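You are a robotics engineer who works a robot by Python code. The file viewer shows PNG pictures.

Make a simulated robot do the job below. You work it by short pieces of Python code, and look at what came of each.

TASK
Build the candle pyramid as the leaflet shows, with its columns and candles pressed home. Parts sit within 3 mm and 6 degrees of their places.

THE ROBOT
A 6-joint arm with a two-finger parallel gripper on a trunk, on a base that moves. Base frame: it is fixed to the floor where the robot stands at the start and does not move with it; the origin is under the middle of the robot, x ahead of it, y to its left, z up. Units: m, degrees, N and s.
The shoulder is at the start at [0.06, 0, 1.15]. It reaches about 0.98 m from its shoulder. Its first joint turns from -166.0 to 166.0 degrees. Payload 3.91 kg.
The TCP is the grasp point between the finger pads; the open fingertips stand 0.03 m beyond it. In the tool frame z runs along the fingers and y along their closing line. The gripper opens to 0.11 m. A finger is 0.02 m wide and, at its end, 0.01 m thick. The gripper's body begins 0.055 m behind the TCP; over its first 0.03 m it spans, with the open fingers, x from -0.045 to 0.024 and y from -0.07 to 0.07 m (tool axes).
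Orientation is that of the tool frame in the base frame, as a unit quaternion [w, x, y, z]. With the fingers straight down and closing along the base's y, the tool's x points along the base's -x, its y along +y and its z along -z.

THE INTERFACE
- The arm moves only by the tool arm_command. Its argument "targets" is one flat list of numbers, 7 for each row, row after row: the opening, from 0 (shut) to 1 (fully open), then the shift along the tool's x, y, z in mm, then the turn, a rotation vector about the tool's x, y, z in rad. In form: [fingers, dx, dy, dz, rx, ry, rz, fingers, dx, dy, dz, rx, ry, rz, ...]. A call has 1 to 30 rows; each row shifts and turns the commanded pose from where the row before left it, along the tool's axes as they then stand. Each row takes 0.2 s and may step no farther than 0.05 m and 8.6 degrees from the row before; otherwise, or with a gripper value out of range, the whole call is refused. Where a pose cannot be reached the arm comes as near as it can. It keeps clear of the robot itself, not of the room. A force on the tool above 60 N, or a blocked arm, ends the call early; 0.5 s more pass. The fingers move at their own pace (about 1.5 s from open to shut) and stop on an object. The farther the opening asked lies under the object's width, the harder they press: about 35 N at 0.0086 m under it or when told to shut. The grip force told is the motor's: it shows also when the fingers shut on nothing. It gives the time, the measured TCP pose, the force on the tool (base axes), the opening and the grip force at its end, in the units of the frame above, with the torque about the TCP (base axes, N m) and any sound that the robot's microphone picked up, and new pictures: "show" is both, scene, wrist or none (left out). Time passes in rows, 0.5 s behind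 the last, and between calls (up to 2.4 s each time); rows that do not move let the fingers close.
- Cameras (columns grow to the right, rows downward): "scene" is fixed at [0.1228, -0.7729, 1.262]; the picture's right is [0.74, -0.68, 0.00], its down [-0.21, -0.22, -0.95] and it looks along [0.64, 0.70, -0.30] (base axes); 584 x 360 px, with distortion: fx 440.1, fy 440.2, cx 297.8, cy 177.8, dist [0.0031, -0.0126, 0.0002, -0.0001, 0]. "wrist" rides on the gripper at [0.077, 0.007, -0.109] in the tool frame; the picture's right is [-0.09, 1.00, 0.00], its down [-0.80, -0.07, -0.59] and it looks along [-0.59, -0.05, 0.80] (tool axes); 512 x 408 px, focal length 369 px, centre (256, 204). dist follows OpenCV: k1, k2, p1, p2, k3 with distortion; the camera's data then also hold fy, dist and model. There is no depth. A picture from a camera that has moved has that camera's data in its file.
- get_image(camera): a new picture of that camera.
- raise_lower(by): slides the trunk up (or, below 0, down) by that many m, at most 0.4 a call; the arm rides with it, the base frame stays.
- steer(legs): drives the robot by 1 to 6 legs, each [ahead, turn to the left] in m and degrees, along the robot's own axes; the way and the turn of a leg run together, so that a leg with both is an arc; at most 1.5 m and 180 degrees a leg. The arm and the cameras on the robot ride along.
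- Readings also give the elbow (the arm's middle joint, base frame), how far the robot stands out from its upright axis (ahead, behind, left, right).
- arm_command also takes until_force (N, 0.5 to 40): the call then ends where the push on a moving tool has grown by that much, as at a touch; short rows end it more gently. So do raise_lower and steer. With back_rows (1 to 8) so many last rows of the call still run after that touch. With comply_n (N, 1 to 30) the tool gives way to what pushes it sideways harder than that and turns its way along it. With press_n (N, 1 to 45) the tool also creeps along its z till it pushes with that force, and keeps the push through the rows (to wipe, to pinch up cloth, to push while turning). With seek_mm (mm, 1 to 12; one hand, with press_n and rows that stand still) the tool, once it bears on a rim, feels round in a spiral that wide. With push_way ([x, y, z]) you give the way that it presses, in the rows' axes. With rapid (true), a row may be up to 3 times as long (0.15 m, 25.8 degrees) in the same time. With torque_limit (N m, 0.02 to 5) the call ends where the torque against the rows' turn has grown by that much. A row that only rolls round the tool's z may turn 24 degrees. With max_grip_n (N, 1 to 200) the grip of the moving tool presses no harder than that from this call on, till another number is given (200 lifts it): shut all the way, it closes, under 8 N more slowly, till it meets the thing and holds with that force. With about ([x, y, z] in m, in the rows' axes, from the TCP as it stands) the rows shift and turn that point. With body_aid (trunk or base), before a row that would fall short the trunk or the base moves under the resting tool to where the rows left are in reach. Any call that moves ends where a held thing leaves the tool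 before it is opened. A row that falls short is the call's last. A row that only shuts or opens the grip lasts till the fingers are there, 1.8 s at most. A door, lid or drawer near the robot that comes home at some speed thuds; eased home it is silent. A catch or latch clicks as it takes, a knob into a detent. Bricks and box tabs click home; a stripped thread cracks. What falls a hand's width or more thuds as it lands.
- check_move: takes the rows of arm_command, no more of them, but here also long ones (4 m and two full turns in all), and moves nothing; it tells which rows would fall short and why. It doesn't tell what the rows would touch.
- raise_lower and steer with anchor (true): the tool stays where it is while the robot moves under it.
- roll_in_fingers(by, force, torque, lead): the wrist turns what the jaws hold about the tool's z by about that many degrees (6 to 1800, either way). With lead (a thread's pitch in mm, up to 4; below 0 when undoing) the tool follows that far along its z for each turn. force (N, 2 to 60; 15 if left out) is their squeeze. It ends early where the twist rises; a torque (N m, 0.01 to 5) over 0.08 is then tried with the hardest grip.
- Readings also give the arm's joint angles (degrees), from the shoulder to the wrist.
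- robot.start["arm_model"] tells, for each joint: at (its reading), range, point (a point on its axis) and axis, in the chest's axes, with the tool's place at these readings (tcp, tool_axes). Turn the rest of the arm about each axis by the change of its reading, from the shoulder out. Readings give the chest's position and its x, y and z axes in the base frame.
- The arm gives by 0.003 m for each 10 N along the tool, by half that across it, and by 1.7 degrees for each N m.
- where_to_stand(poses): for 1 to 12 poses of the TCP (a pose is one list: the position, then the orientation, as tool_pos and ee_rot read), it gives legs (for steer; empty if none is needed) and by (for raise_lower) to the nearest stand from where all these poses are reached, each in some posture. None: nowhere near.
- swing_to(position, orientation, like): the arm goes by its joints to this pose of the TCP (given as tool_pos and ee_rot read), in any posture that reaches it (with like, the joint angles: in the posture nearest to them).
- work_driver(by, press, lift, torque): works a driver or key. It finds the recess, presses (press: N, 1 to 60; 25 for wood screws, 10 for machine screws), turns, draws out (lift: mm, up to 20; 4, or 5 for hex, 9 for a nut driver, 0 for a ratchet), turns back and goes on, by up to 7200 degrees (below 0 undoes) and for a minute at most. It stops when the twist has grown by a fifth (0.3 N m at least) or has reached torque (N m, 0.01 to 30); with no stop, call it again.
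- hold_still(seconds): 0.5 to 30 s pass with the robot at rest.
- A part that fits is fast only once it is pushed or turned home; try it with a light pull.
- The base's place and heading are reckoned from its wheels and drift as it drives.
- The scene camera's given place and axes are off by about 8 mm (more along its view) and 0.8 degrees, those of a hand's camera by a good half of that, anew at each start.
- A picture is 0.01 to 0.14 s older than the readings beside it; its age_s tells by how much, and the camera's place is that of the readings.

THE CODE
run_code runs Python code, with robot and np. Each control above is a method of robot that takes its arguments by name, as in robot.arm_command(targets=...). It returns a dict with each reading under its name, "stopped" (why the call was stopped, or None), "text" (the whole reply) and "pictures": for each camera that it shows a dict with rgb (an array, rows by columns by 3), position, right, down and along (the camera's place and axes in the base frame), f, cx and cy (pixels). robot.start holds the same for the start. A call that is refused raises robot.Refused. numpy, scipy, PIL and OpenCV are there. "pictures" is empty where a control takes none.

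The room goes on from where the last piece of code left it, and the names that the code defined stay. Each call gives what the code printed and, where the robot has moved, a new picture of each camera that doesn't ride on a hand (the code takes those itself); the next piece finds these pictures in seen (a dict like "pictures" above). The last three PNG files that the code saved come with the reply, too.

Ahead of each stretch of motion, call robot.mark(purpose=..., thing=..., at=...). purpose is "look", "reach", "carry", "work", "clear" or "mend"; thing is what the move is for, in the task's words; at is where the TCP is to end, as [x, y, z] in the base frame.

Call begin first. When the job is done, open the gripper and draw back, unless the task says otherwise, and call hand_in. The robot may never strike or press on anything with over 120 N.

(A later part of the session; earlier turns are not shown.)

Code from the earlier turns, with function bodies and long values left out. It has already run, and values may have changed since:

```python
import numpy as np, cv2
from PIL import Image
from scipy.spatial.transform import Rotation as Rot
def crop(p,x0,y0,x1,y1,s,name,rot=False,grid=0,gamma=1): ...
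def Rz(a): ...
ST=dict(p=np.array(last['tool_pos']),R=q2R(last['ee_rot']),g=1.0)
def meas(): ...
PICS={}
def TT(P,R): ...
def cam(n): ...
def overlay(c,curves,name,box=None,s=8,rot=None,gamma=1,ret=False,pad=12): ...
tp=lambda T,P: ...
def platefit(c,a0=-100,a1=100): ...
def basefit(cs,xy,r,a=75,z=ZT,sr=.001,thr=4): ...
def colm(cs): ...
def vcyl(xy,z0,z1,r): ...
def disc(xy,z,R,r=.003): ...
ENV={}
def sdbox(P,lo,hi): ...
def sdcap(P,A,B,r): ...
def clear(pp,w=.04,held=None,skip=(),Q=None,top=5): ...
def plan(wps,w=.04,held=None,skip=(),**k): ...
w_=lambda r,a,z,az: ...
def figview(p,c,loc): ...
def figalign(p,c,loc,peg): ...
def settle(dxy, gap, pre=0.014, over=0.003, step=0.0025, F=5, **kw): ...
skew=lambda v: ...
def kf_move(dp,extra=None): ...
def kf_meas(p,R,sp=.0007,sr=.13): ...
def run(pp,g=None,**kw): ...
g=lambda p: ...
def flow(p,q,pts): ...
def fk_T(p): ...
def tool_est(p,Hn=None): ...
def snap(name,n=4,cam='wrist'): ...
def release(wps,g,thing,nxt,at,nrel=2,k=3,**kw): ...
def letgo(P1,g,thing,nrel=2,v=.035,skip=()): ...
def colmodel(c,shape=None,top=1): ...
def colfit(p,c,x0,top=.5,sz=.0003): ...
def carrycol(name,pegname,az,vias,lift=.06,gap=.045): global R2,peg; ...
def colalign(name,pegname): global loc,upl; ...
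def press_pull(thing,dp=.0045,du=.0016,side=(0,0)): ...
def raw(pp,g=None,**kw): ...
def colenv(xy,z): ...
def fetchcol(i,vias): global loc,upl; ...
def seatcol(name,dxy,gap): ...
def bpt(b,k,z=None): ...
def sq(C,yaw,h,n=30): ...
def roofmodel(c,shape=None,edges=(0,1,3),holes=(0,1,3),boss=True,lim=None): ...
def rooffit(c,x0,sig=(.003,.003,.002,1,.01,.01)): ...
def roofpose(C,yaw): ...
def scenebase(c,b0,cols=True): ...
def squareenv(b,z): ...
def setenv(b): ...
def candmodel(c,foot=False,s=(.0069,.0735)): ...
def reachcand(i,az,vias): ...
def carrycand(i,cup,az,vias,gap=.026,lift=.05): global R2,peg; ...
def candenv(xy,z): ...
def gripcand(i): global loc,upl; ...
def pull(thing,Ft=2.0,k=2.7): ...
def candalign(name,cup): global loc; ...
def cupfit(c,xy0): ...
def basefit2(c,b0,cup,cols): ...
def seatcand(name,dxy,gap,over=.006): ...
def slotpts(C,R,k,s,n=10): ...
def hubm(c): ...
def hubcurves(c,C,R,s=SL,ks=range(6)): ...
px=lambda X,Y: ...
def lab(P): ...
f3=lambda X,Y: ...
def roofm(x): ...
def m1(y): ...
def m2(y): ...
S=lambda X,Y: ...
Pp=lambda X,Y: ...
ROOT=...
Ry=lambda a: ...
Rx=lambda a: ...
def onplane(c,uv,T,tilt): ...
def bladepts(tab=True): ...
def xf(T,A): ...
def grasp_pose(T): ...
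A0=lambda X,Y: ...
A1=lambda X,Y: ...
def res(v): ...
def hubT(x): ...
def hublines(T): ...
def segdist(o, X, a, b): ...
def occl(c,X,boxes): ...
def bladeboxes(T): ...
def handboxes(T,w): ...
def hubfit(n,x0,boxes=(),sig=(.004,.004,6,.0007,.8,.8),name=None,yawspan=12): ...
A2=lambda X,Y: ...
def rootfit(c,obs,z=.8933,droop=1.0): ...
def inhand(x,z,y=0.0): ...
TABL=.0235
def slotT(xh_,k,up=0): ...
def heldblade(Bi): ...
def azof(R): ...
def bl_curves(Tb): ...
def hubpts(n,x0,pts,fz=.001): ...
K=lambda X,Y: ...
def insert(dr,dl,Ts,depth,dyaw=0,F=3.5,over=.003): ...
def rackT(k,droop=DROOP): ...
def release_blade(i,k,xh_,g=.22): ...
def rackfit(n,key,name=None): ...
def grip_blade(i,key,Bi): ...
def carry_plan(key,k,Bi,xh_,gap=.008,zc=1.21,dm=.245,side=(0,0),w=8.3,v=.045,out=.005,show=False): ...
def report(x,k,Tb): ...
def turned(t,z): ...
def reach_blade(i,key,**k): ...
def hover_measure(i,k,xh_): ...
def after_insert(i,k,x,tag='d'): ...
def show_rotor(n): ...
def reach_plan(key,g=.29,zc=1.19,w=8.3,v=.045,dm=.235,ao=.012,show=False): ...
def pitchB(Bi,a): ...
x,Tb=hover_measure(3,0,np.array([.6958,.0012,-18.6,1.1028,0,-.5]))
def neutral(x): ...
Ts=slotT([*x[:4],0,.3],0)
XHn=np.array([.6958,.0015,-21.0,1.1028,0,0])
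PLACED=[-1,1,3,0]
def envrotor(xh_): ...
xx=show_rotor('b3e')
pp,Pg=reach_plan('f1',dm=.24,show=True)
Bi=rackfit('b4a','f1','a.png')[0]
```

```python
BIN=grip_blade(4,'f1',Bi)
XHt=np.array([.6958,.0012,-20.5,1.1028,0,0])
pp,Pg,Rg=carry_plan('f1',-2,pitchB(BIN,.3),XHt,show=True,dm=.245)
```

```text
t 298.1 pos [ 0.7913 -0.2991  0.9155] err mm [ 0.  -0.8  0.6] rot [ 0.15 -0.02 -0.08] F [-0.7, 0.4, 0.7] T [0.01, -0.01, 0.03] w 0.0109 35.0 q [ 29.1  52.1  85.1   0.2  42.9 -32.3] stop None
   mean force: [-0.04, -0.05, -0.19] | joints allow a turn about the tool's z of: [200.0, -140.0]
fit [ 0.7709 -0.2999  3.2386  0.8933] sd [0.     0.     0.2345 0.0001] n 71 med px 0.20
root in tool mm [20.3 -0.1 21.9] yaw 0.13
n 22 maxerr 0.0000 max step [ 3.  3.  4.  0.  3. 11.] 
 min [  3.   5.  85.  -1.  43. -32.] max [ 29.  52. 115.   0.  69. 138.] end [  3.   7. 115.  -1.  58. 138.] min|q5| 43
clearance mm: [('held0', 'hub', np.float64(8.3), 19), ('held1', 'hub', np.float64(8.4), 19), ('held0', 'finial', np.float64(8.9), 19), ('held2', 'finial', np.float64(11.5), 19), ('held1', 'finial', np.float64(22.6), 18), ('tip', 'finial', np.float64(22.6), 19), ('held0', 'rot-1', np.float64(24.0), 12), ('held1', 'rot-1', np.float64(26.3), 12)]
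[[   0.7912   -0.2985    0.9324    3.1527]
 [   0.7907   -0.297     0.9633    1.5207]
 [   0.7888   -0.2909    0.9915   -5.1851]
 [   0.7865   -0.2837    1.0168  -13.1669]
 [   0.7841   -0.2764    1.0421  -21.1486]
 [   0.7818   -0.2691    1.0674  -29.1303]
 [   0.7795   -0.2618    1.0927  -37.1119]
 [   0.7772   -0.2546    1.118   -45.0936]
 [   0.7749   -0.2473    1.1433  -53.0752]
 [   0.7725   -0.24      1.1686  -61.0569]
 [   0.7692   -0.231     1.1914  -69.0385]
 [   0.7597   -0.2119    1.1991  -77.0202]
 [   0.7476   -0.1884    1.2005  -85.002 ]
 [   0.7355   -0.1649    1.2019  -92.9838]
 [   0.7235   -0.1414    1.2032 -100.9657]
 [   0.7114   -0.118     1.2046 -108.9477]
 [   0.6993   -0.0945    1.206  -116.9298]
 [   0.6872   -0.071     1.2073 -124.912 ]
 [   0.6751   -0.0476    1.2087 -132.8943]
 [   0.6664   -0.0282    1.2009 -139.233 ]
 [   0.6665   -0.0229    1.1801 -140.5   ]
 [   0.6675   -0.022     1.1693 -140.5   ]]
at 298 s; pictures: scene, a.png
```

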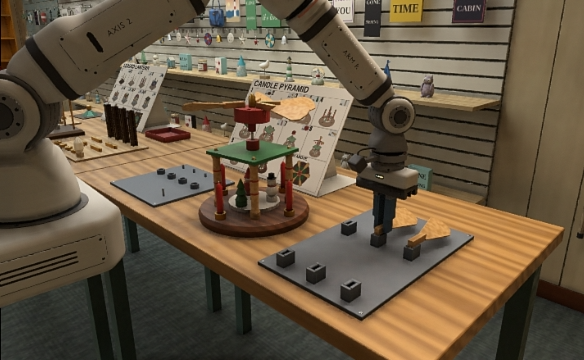

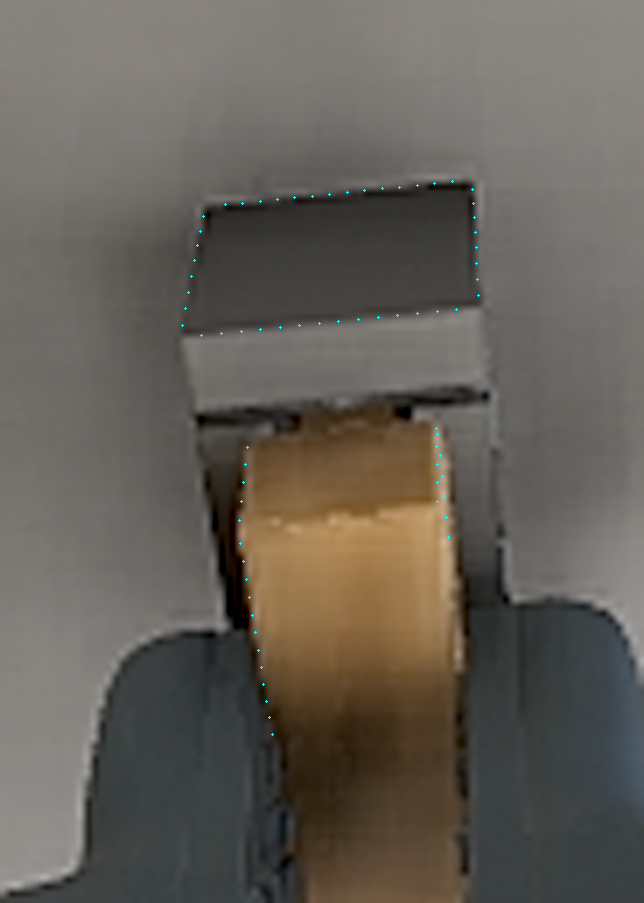

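```python
robot.mark(purpose='carry',thing='blade',at=(Pg-[0,0,TABL+.008]).tolist())
r=run(pp,0); del ENV['bl_f1']
x,Tb=hover_measure(4,-2,np.array([.6958,.0012,-20.5,1.1028,0.2,.4]))
print(neutral(x)); _=report(neutral(x),-2,Tb)
```

```text
t 303.0 pos [ 0.6642 -0.0238  1.1682] err mm [-3.3 -1.8 -1.1] rot [-0.18 -0.45  0.02] F [0.0, -1.0, -0.5] T [-0.02, 0.0, -0.05] w 0.0109 34.6 q [  3.    6.7 116.3  -0.7  57.  138. ] stop None
   joints allow a turn about the tool's z of: [30.0, -310.0]
coarse [  0.6953  -0.0004 -20.1285] hub [  0.6955  -0.0007 -20.1195   1.1029   0.6093   0.8189] score -0.08 114
root [ 1.8 -2.6 30. ] tab tip [ 1.3 -1.8 29.8] rot [ 1.39  0.86 -0.4 ]
[  0.6949  -0.0002 -20.1195   1.1029   0.       0.    ]
root [ 1.4 -1.1 30.1] tab tip [ 1.1 -0.9 30. ] rot [ 0.4   0.62 -0.4 ]
at 303 s; pictures: scene, b.png, a.png
```

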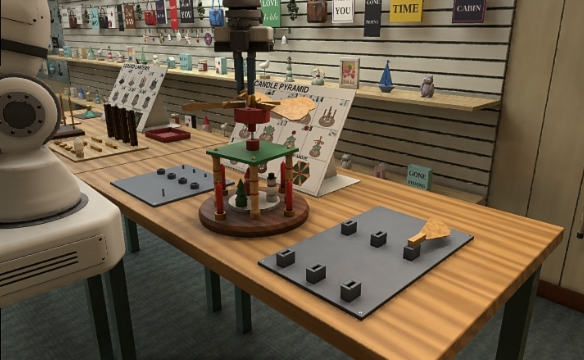

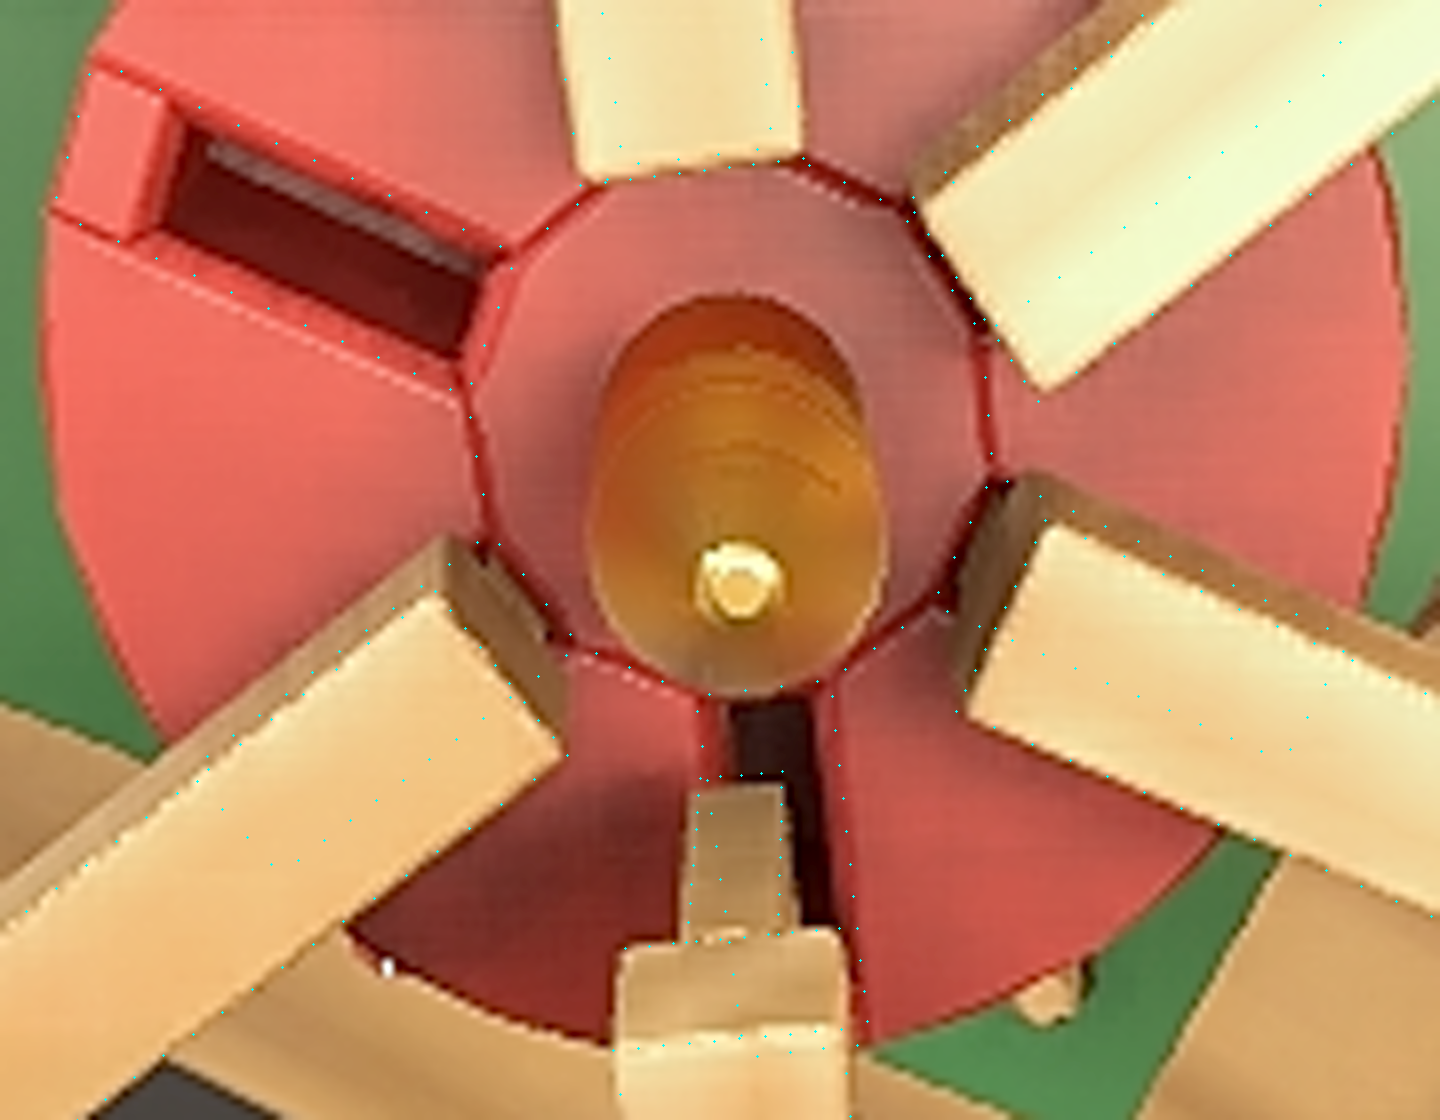

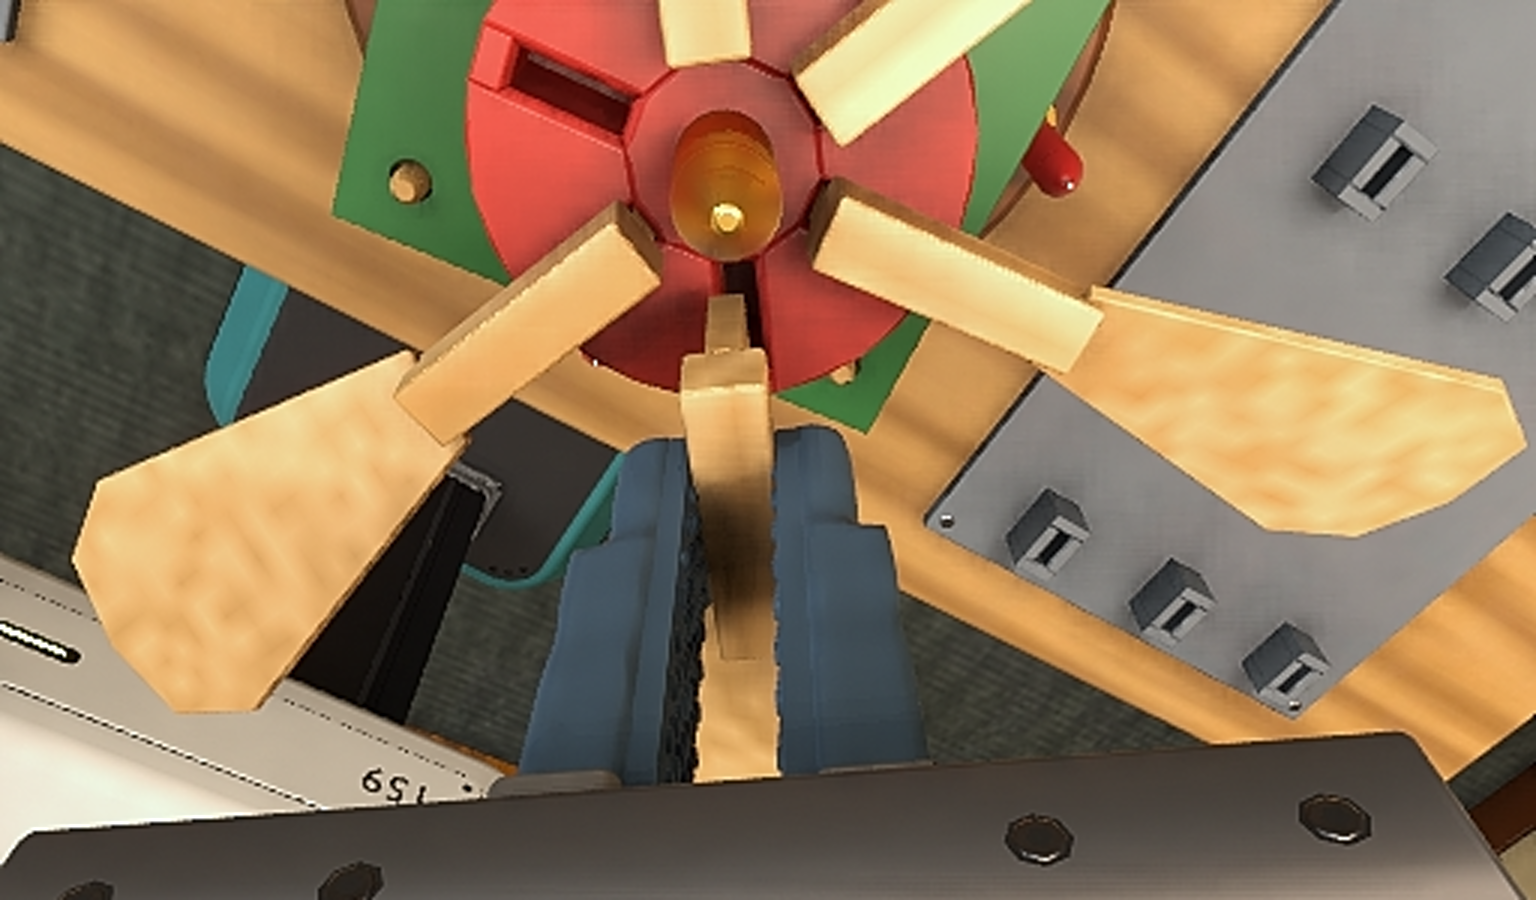

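```python
Ts=slotT([*x[:4],0,0],-2)
r=insert(-.0012,.0012,Ts,.0308,dyaw=.3,F=5)
xx,Tb=after_insert(4,-2,x)
```

```text
t 304.9 pos [ 0.6671 -0.0229  1.1581] err mm [ 0.   0.3 23.6] rot [-0.14 -0.23  0.18] F [0.2, 0.9, 1.3] T [0.02, -0.01, 0.01] w 0.0109 34.5 q [  2.9   7.7 116.7  -0.7  55.7 137.6] stop stopped in row 7: the force on the tool changed by as much as was asked; the commanded pose now lies on the row's line, as far along as the tool got
   joints allow a turn about the tool's z of: [30.0, -310.0] | stopped in row 7: the force on the tool changed by as much as was asked; the commanded pose now lies on the row's line, as far along as the tool got
went 0.0101 of 0.0308
coarse [  0.696    0.0007 -20.1195] hub [  0.6964   0.0008 -20.3581   1.1035   1.0684   1.0475] score 0.04 108
root [ 0.8 -1.1 19.9] tab tip [ 0.3  0.  19.8] rot [1.85 0.69 0.34]
at 305 s; pictures: scene, a.png
```

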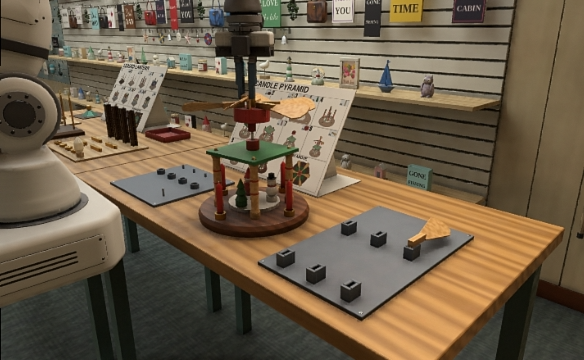

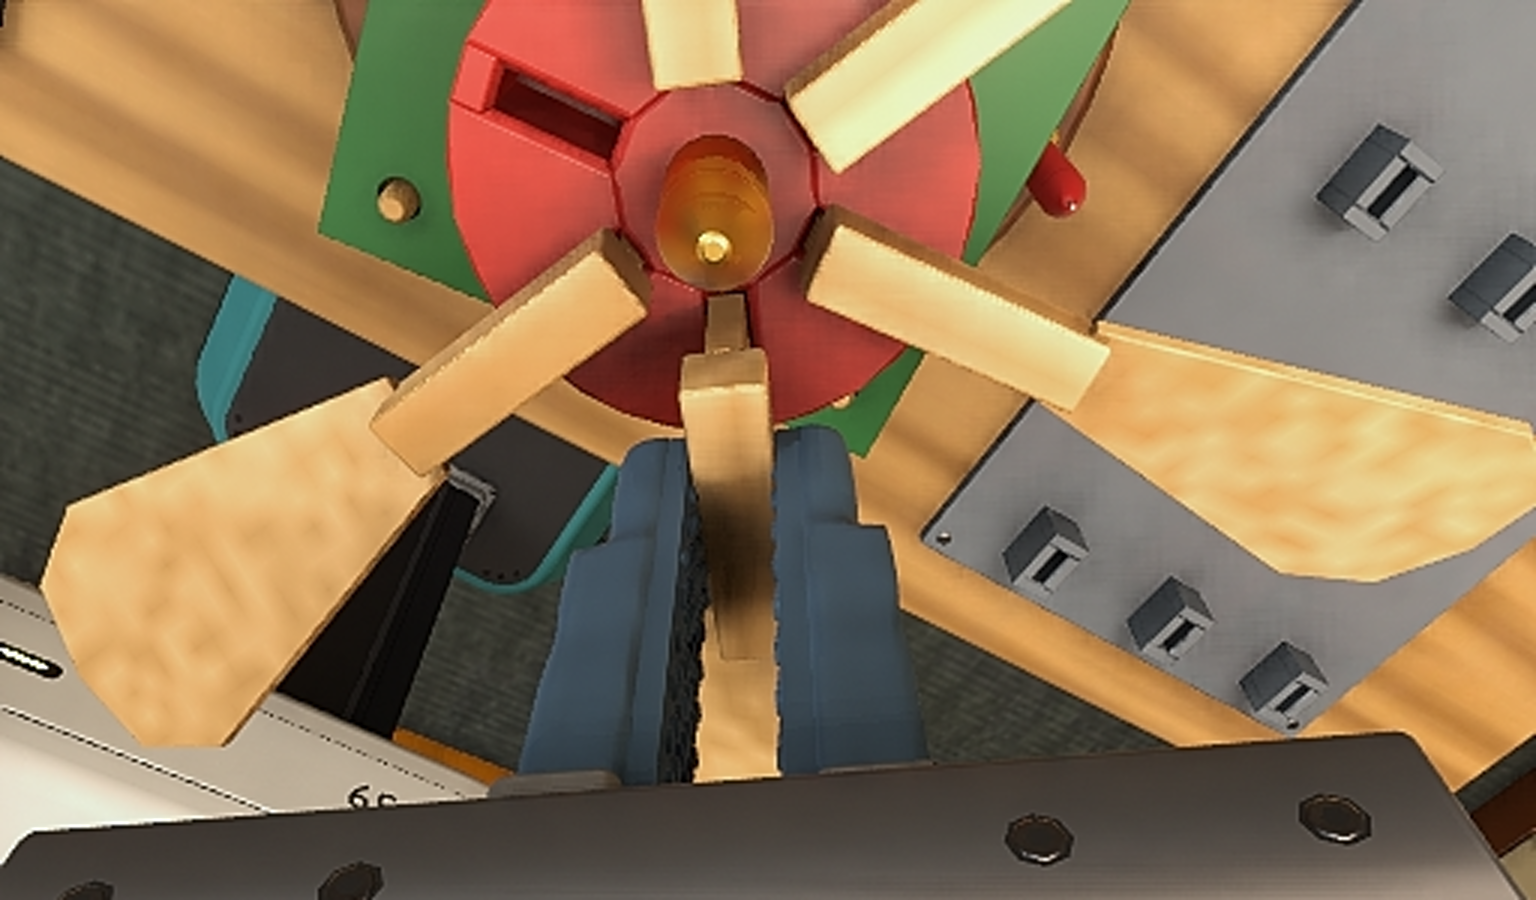

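```python
c=cam('b4d')
def slotbox(x,k,z,r0,r1,hw):
    T=hubT(x)@TT([0,0,0],Rz(60*k)); P=[[r0,-hw,z],[r1,-hw,z],[r1,hw,z],[r0,hw,z],[r0,-hw,z]]
    return [tp(T,np.linspace(P[i],P[i+1],12 if i%2==0 else 5)) for i in range(4)]
a=overlay(c,slotbox(xx,-2,0,.015,.0352,.0042)+slotbox(xx,-2,-.0014,.016,.0341,.0031),None,box=(222,82,264,130),s=16,rot=False,gamma=.7,ret=True)
b=crop(c,222,82,264,130,16,'b.png',gamma=.7)
Image.fromarray(np.hstack([a,b])).save('a.png')
overlay(c,[l[::2] for l in hublines(hubT(xx))]+[e for j in PLACED for e in [bl_curves(slotT(xx,j)@TT([0,0,0],Ry(1)))[i] for i in (0,2,3)]],'b.png',box=(145,0,330,145),s=8,rot=False,gamma=.8)
print(neutral(xx)); _=report(neutral(xx),-2,Tb); print(ST['p'],tool_est(PICS['b4d'])[:3,3],tool_est(PICS['b4c'])[:3,3])
```

```text
[  0.6957   0.0016 -20.3581   1.1035   0.       0.    ]
root [ 0.6  0.8 20. ] tab tip [ 0.2  1.1 19.9] rot [0.36 0.57 0.33]
[ 0.6668 -0.0229  1.1583] [ 0.6675 -0.0226  1.1583] [ 0.6647 -0.0235  1.1678]
at 305 s; pictures: a.png, b.png
```

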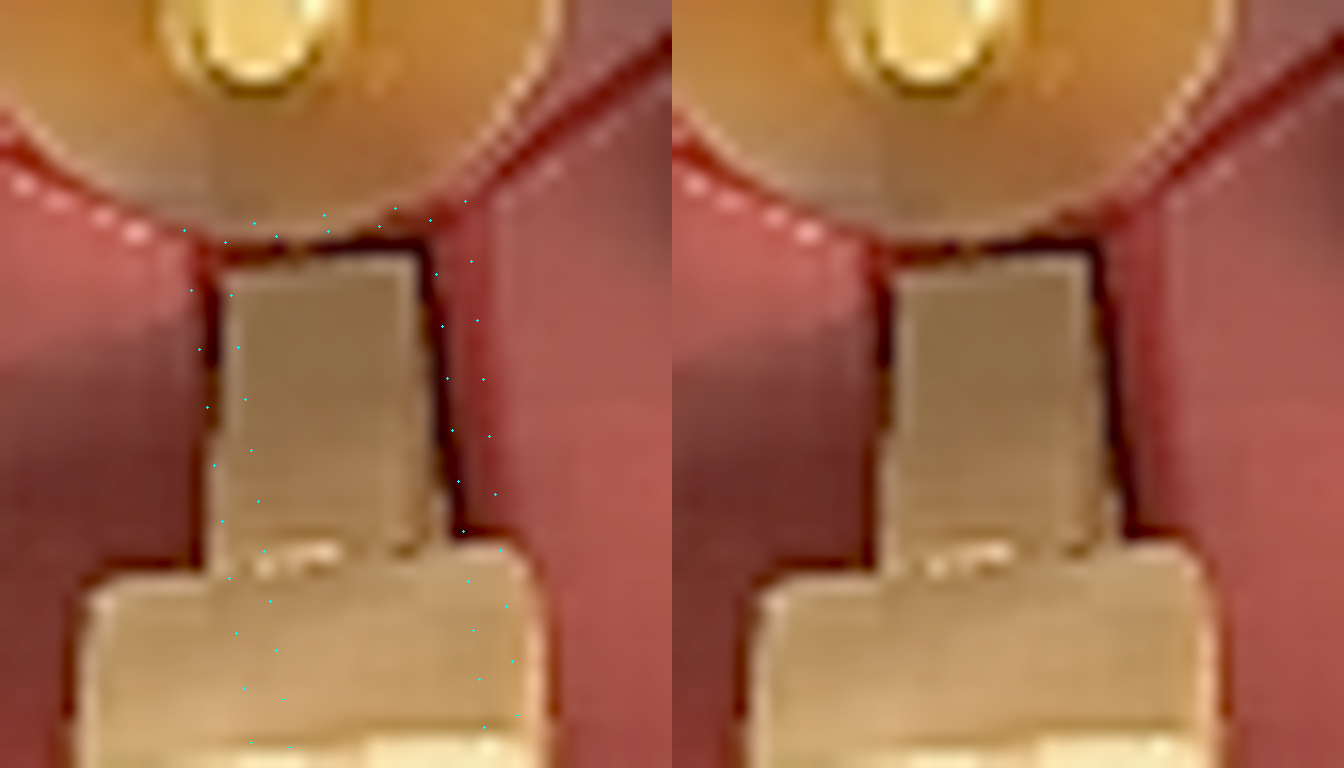

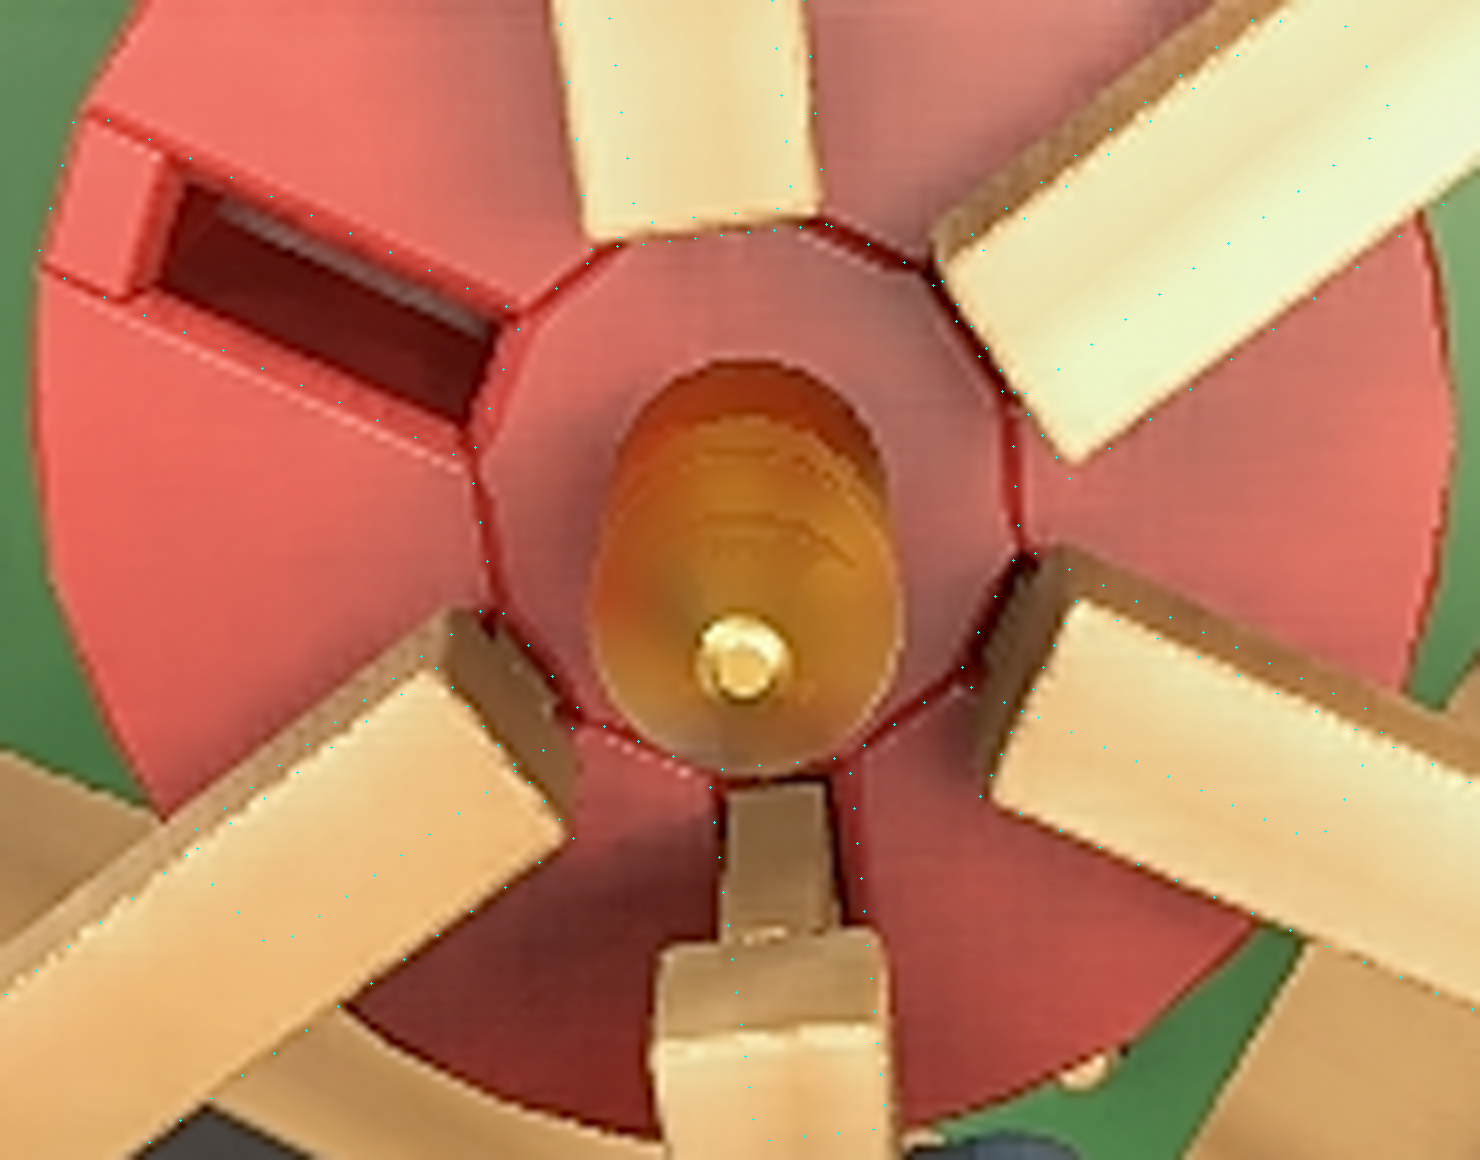

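```python
def goon(xx,k,Tb,n,dr,dl,roll,pitch,depth,F=5,lift=.0003,zp=-.034,over=.003):
    T=tool_est(PICS[n]); Ts=slotT(xx,k); piv=tp(Tb,np.array([.0085,0,zp])).ravel(); d=Ts[:3,0]*dr+Ts[:3,1]*dl
    rv=np.radians(Ts[:3,0]*roll+Ts[:3,1]*pitch); P=ST['p'].copy(); R=ST['R'].copy()
    ax=Rot.from_rotvec(rv).as_matrix()@Tb[:3,2]; ax=ax+Ts[:3,2]; ax/=np.linalg.norm(ax)
    def turned(t,z):
        Q=Rot.from_rotvec(rv*t).as_matrix(); return (P+d*t+(Q-np.eye(3))@(T[:3,3]-piv)-ax*z,Q@R)
    zs=[z for z in [.0015,.004]+list(np.arange(.007,.04,.0035)) if z<depth+over-.001]+[depth+over]
    pp=[turned(.6,-lift),turned(1,-lift)]+[turned(1,z) for z in zs]
    z0=meas()[0][2]; r=run(pp,until_force=F); print('went',round(z0-meas()[0][2],4),'of',depth)
goon(xx,-2,Tb,'b4d',-.00055,.0001,-1.2,-.3,.021)
xx,Tb=after_insert(4,-2,xx,'d2')
```

```text
t 307.6 pos [ 0.6682 -0.0219  1.1393] err mm [0.2 1.  5. ] rot [-0.41  0.35  0.11] F [-0.9, -2.8, -0.3] T [-0.09, 0.07, 0.0] w 0.0109 35.2 q [  3.1  10.1 117.2  -0.4  54.3 137.3] stop stopped in row 10: the force on the tool changed by as much as was asked; the commanded pose now lies on the row's line, as far along as the tool got
   joints allow a turn about the tool's z of: [30.0, -310.0] | stopped in row 10: the force on the tool changed by as much as was asked; the commanded pose now lies on the row's line, as far along as the tool got
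went 0.0188 of 0.021
coarse [  0.6964   0.0015 -21.1413] hub [  0.6966   0.0014 -20.6373   1.104    1.9338   1.0125] score 0.09 92
root [ 0.5  0.1 -0.7] tab tip [ 1.   0.9 -0.6] rot [ 1.28 -0.81  0.56]
at 308 s; pictures: scene, a.png
```

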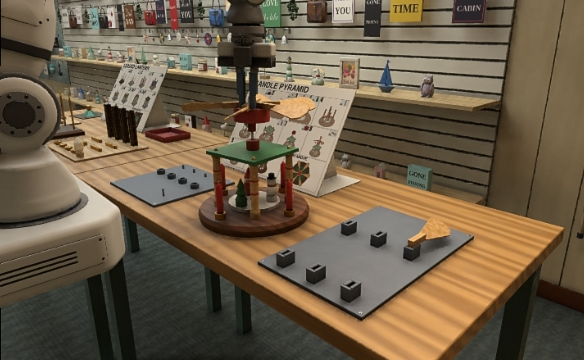

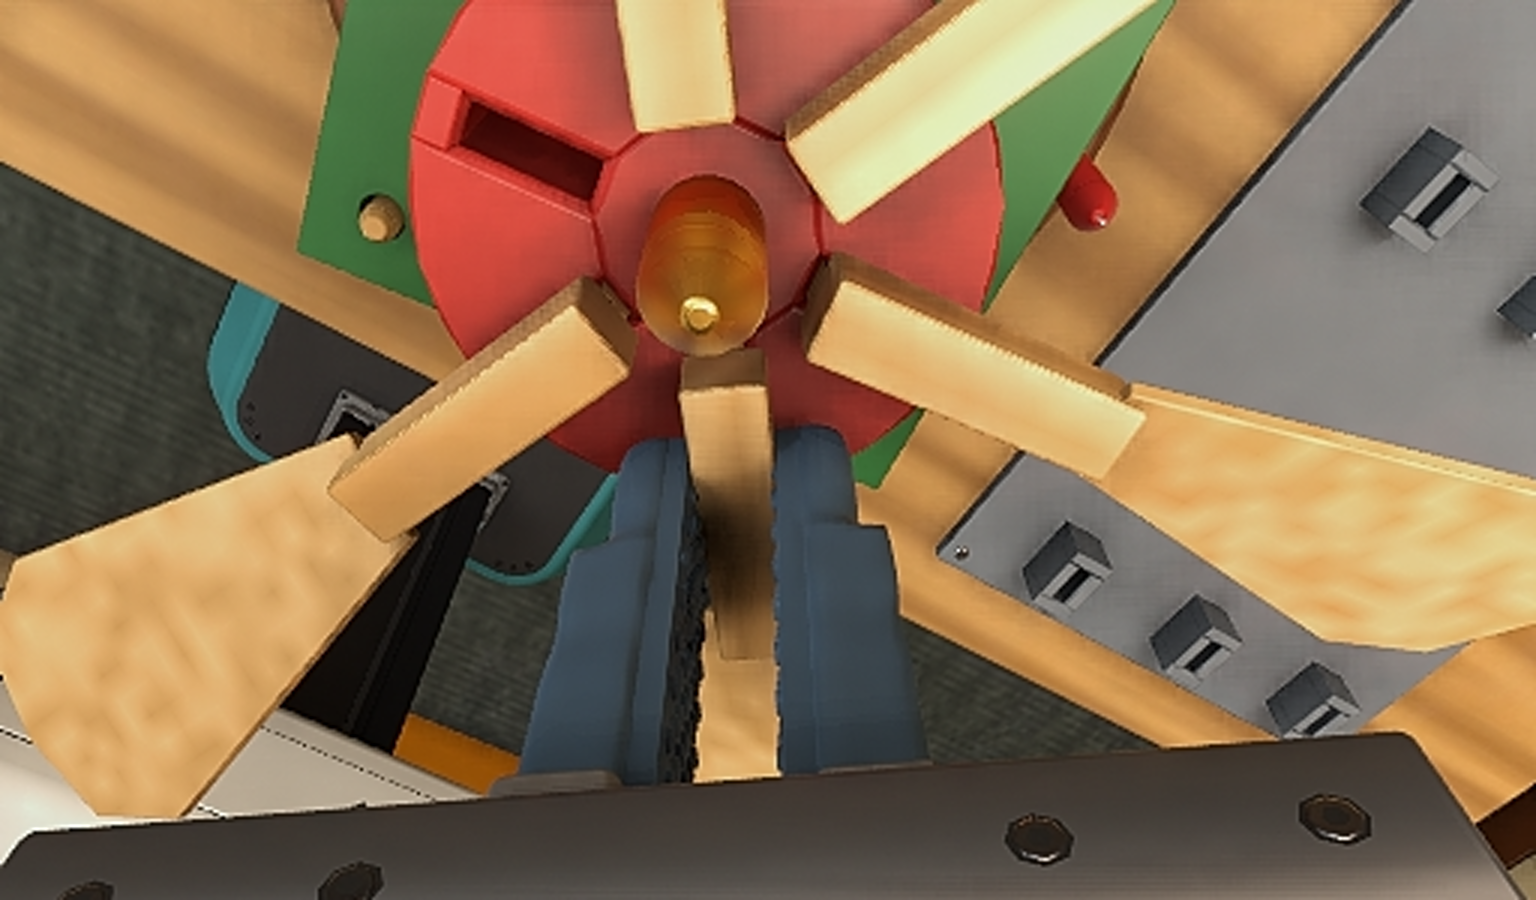

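```python
P=ST['p'].copy(); R=ST['R'].copy(); print(P, tool_est(PICS['b4d2'])[:3,3])
d=np.array([-.00025,-.0006,0])
pp=[(P+d-[0,0,z],R) for z in (.0005,.002,.0035,.005,.006)]
z0=meas()[0][2]; r=run(pp,until_force=5); print('went',z0-meas()[0][2])
xx,Tb=after_insert(4,-2,np.r_[xx[:3],1.1029,.8,.8],'d3')
```

```text
[ 0.6682 -0.0227  1.1385] [ 0.6687 -0.0227  1.1384]
t 308.9 pos [ 0.6685 -0.0237  1.1383] err mm [ 0.5 -0.4  5.8] rot [-0.25  0.22  0.09] F [-2.0, -1.4, 1.0] T [-0.08, 0.14, -0.03] w 0.0109 34.8 q [  3.   10.1 117.3  -0.5  54.2 137.3] stop stopped in row 4: the force on the tool changed by as much as was asked; the commanded pose now lies on the row's line, as far along as the tool got
   joints allow a turn about the tool's z of: [30.0, -310.0] | stopped in row 4: the force on the tool changed by as much as was asked; the commanded pose now lies on the row's line, as far along as the tool got
went 0.0009999999999998899
coarse [  0.6961   0.0007 -21.0301] hub [  0.696    0.0003 -20.3737   1.1029   0.842    0.885 ] score 0.07 91
root [-0.2  0.1 -0.7] tab tip [-0.1  0.4 -0.6] rot [ 0.38 -0.23  0.4 ]
at 309 s; pictures: scene, a.png
```

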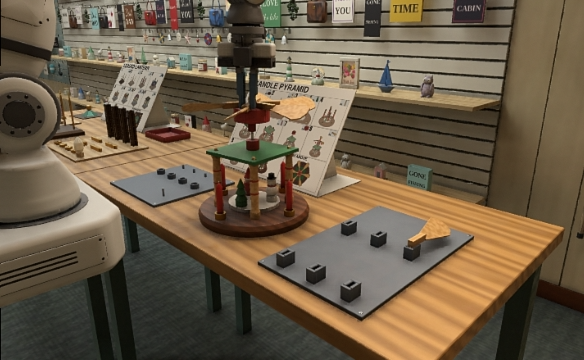

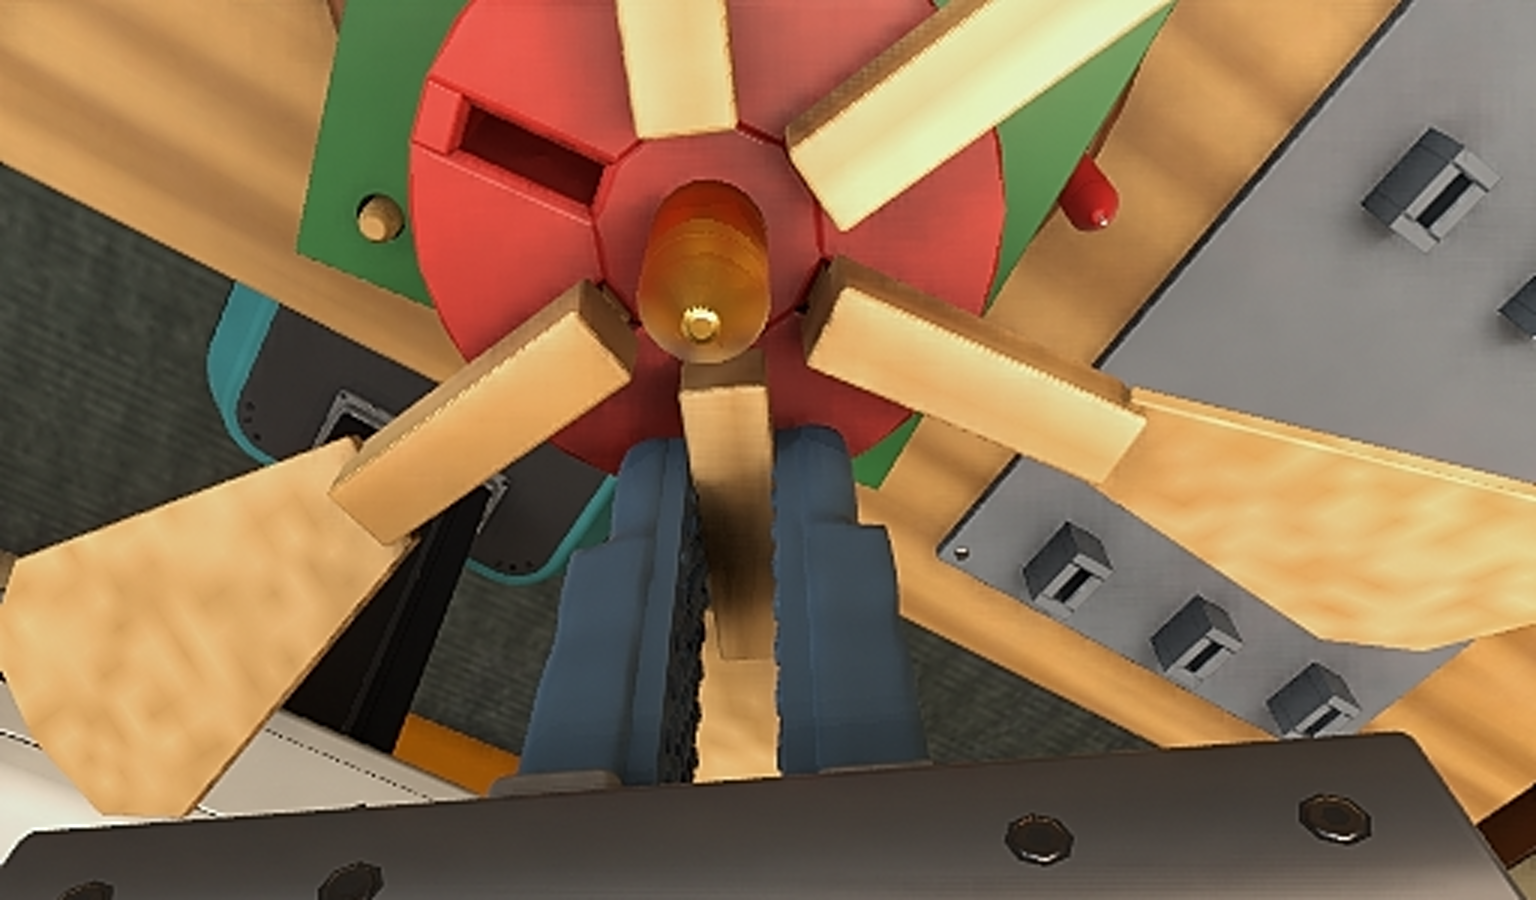

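```python
XHn=np.array([.6958,.001,-20.5,1.1028,0,0]); PLACED=[-1,1,3,0,-2]
p=release_blade(4,-2,XHn); xx=show_rotor('b4e'); XHn[2]=xx[2]; envrotor(XHn)
pp,Pg=reach_plan('f2',dm=.24,show=True)
```

```text
t 310.8 pos [ 0.6672 -0.0228  1.1785] err mm [-1.3  0.4  0.9] rot [ 0.13 -0.25  0.03] F [0.4, -0.5, 0.0] T [0.02, 0.01, 0.01] w 0.0249 0.1 q [  3.3   7.1 114.1   0.   60.1 136.8] stop None
   joints allow a turn about the tool's z of: [30.0, -310.0]
coarse [  0.6951   0.0008 -19.9862] hub [  0.6952   0.0007 -19.8198   1.1027   0.1856  -0.0295] score 0.16 97
n 21 maxerr 0.0000 max step [ 3.  3.  4.  0.  4. 11.] 
 min [  3.   7.  71.  -1.  49. -38.] max [ 35.  57. 114.   0.  67. 137.] end [ 35.  57.  73.  -0.  49. -38.] min|q5| 49
clearance mm: [('tip', 'ho_f2', np.float64(9.1), 20), ('tip', 'bl_f2', np.float64(9.6), 20), ('finger', 'bl_f2', np.float64(16.2), 20), ('tip', 'finial', np.float64(32.5), 0), ('tip', 'rot-1', np.float64(33.0), 4), ('finger', 'finial', np.float64(45.4), 0), ('finger', 'rot-1', np.float64(50.9), 4), ('bulge', 'bl_f2', np.float64(74.3), 20), ('body', 'bl_f2', np.float64(76.1), 20), ('body', 'finial', np.float64(102.9), 0)]
[[   0.673   -0.033    1.181 -136.877]
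 [   0.681   -0.053    1.186 -130.567]
 [   0.692   -0.078    1.189 -122.68 ]
 [   0.703   -0.103    1.188 -114.792]
 [   0.713   -0.128    1.186 -106.905]
 [   0.724   -0.153    1.185  -99.019]
 [   0.735   -0.178    1.183  -91.132]
 [   0.746   -0.203    1.182  -83.245]
 [   0.756   -0.228    1.177  -75.359]
 [   0.762   -0.248    1.163  -67.472]
 [   0.767   -0.267    1.144  -59.586]
 [   0.772   -0.287    1.125  -51.699]
 [   0.778   -0.306    1.107  -43.812]
 [   0.783   -0.325    1.088  -35.925]
 [   0.788   -0.344    1.07   -28.039]
 [   0.793   -0.364    1.051  -20.152]
 [   0.797   -0.38     1.03   -12.265]
 [   0.797   -0.38     0.994   -4.378]
 [   0.796   -0.375    0.953    1.92 ]
 [   0.796   -0.374    0.926    3.23 ]
 [   0.796   -0.374    0.915    3.23 ]]
at 311 s; pictures: scene, a.png
```

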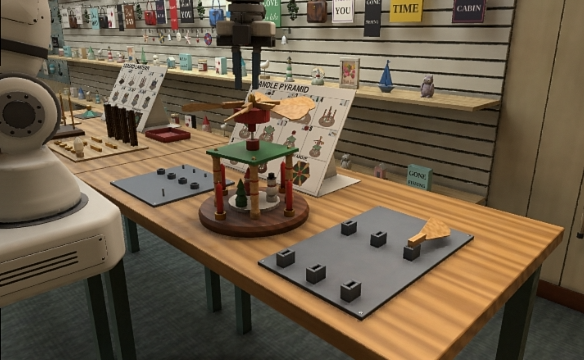

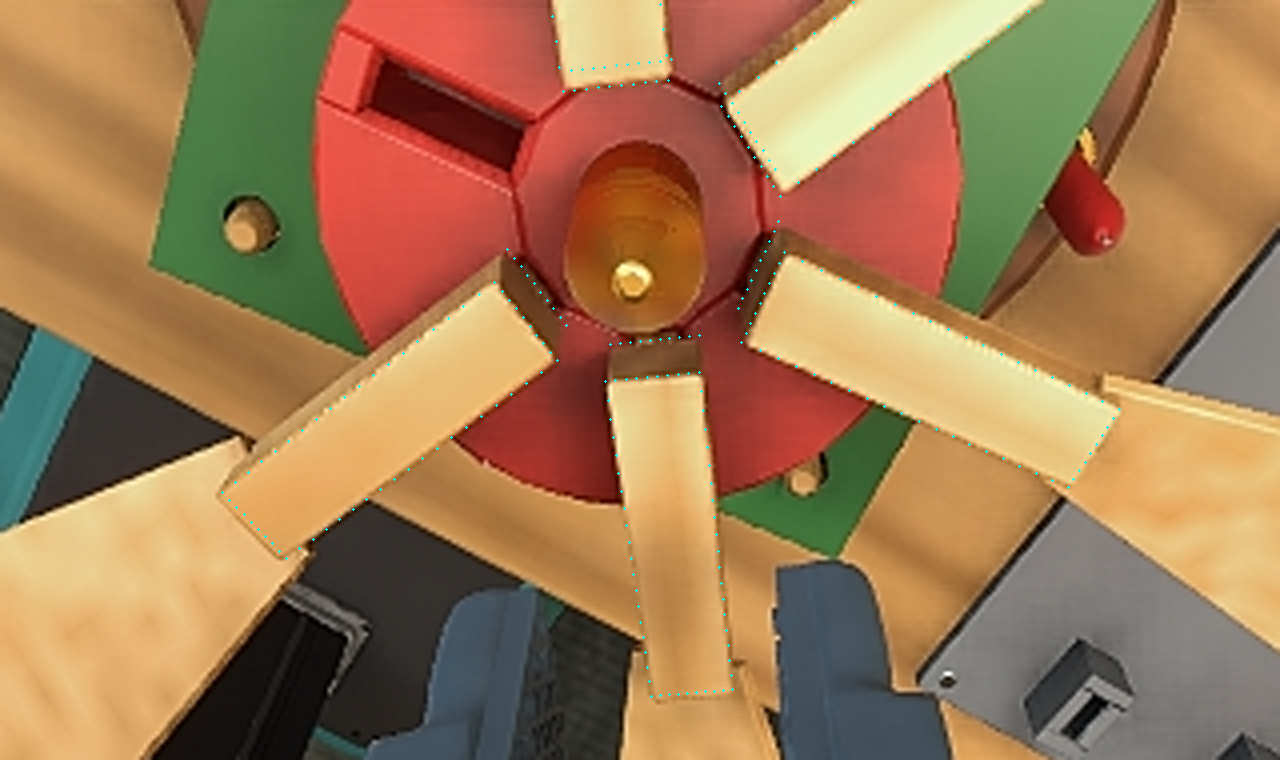

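```python
robot.mark(purpose='reach',thing='blade',at=Pg.tolist())
r=run(pp,[ST['g']]*2+[.29]*(len(pp)-2))
snap('b5a'); Bi=rackfit('b5a','f2','a.png')[0]
```

```text
t 315.5 pos [ 0.7957 -0.3735  0.9134] err mm [-0.   0.4 -1.6] rot [ 0.34  0.12 -0.14] F [-0.2, 0.5, 0.7] T [0.0, 0.01, -0.01] w 0.0318 0.1 q [ 34.5  57.6  73.6   0.2  49.  -37.8] stop None
   joints allow a turn about the tool's z of: [210.0, -130.0]
fit [ 0.7749 -0.375   3.6915  0.8933] sd [0.     0.     0.1288 0.0001] n 89 med px 0.22
root in tool mm [21.1 -1.  19.1] yaw 0.5
at 316 s; pictures: scene, a.png
```

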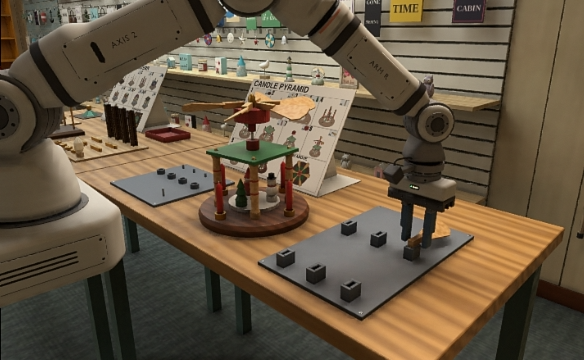

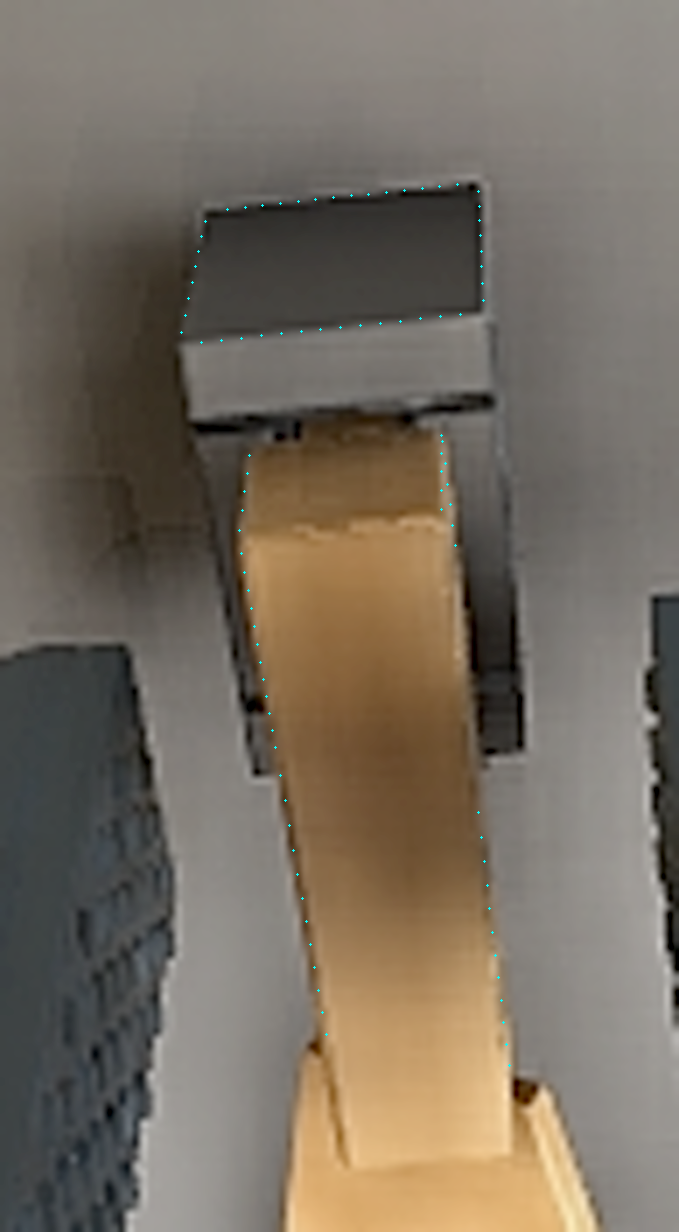

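```python
BIN=grip_blade(5,'f2',Bi)
XHt=np.array([.6957,.0012,-20.0,1.1028,0,0])
pp,Pg,Rg=carry_plan('f2',2,pitchB(BIN,.3),XHt,show=True,dm=.28,out=.008,zc=1.215)
```

```text
t 316.6 pos [ 0.7951 -0.3741  0.9149] err mm [-0.7  0.1 -0.5] rot [ 0.1   0.07 -0.12] F [-0.9, -0.7, -0.4] T [-0.02, 0.03, 0.03] w 0.0105 35.1 q [ 34.6  57.4  73.4   0.2  49.3 -37.9] stop None
   mean force: [-0.48, -0.13, 0.32] | joints allow a turn about the tool's z of: [210.0, -130.0]
fit [ 0.7751 -0.3752  2.7621  0.8933] sd [0.     0.     0.2587 0.0001] n 64 med px 0.19
root in tool mm [20.7  0.1 21.9] yaw -0.45
n 18 maxerr 0.0000 max step [5. 5. 5. 0. 4. 6.] 
 min [ -5.   8.  73.   0.  49. -96.] max [ 35.  57. 112.   1.  71. -38.] end [ -4.  10. 112.   1.  58. -96.] min|q5| 49
clearance mm: [('held0', 'finial', np.float64(7.8), 15), ('held1', 'hub', np.float64(8.6), 15), ('held2', 'finial', np.float64(11.0), 15), ('held1', 'finial', np.float64(21.0), 13), ('tip', 'finial', np.float64(22.4), 15), ('held1', 'rot-1', np.float64(29.8), 9), ('held0', 'rot-1', np.float64(32.3), 9), ('finger', 'finial', np.float64(33.5), 15)]
[[  0.7957  -0.3741   0.9322   3.2166]
 [  0.7948  -0.3708   0.9654   4.5801]
 [  0.791   -0.3567   1.0046  10.3592]
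 [  0.7865  -0.3396   1.0431  17.3593]
 [  0.7819  -0.3226   1.0816  24.3594]
 [  0.7774  -0.3055   1.1201  31.3595]
 [  0.7728  -0.2884   1.1587  38.3597]
 [  0.7676  -0.2685   1.1929  45.3598]
 [  0.7587  -0.2339   1.2043  52.36  ]
 [  0.7483  -0.1928   1.2059  59.3603]
 [  0.7379  -0.1517   1.2075  66.3606]
 [  0.7275  -0.1107   1.209   73.3611]
 [  0.7171  -0.0696   1.2106  80.3617]
 [  0.7067  -0.0286   1.2122  87.3623]
 [  0.6963   0.0125   1.2137  94.3631]
 [  0.6894   0.0393   1.2025  99.2985]
 [  0.6891   0.0395   1.1797 100.    ]
 [  0.6894   0.0377   1.1693 100.    ]]
at 317 s; pictures: scene, a.png
```

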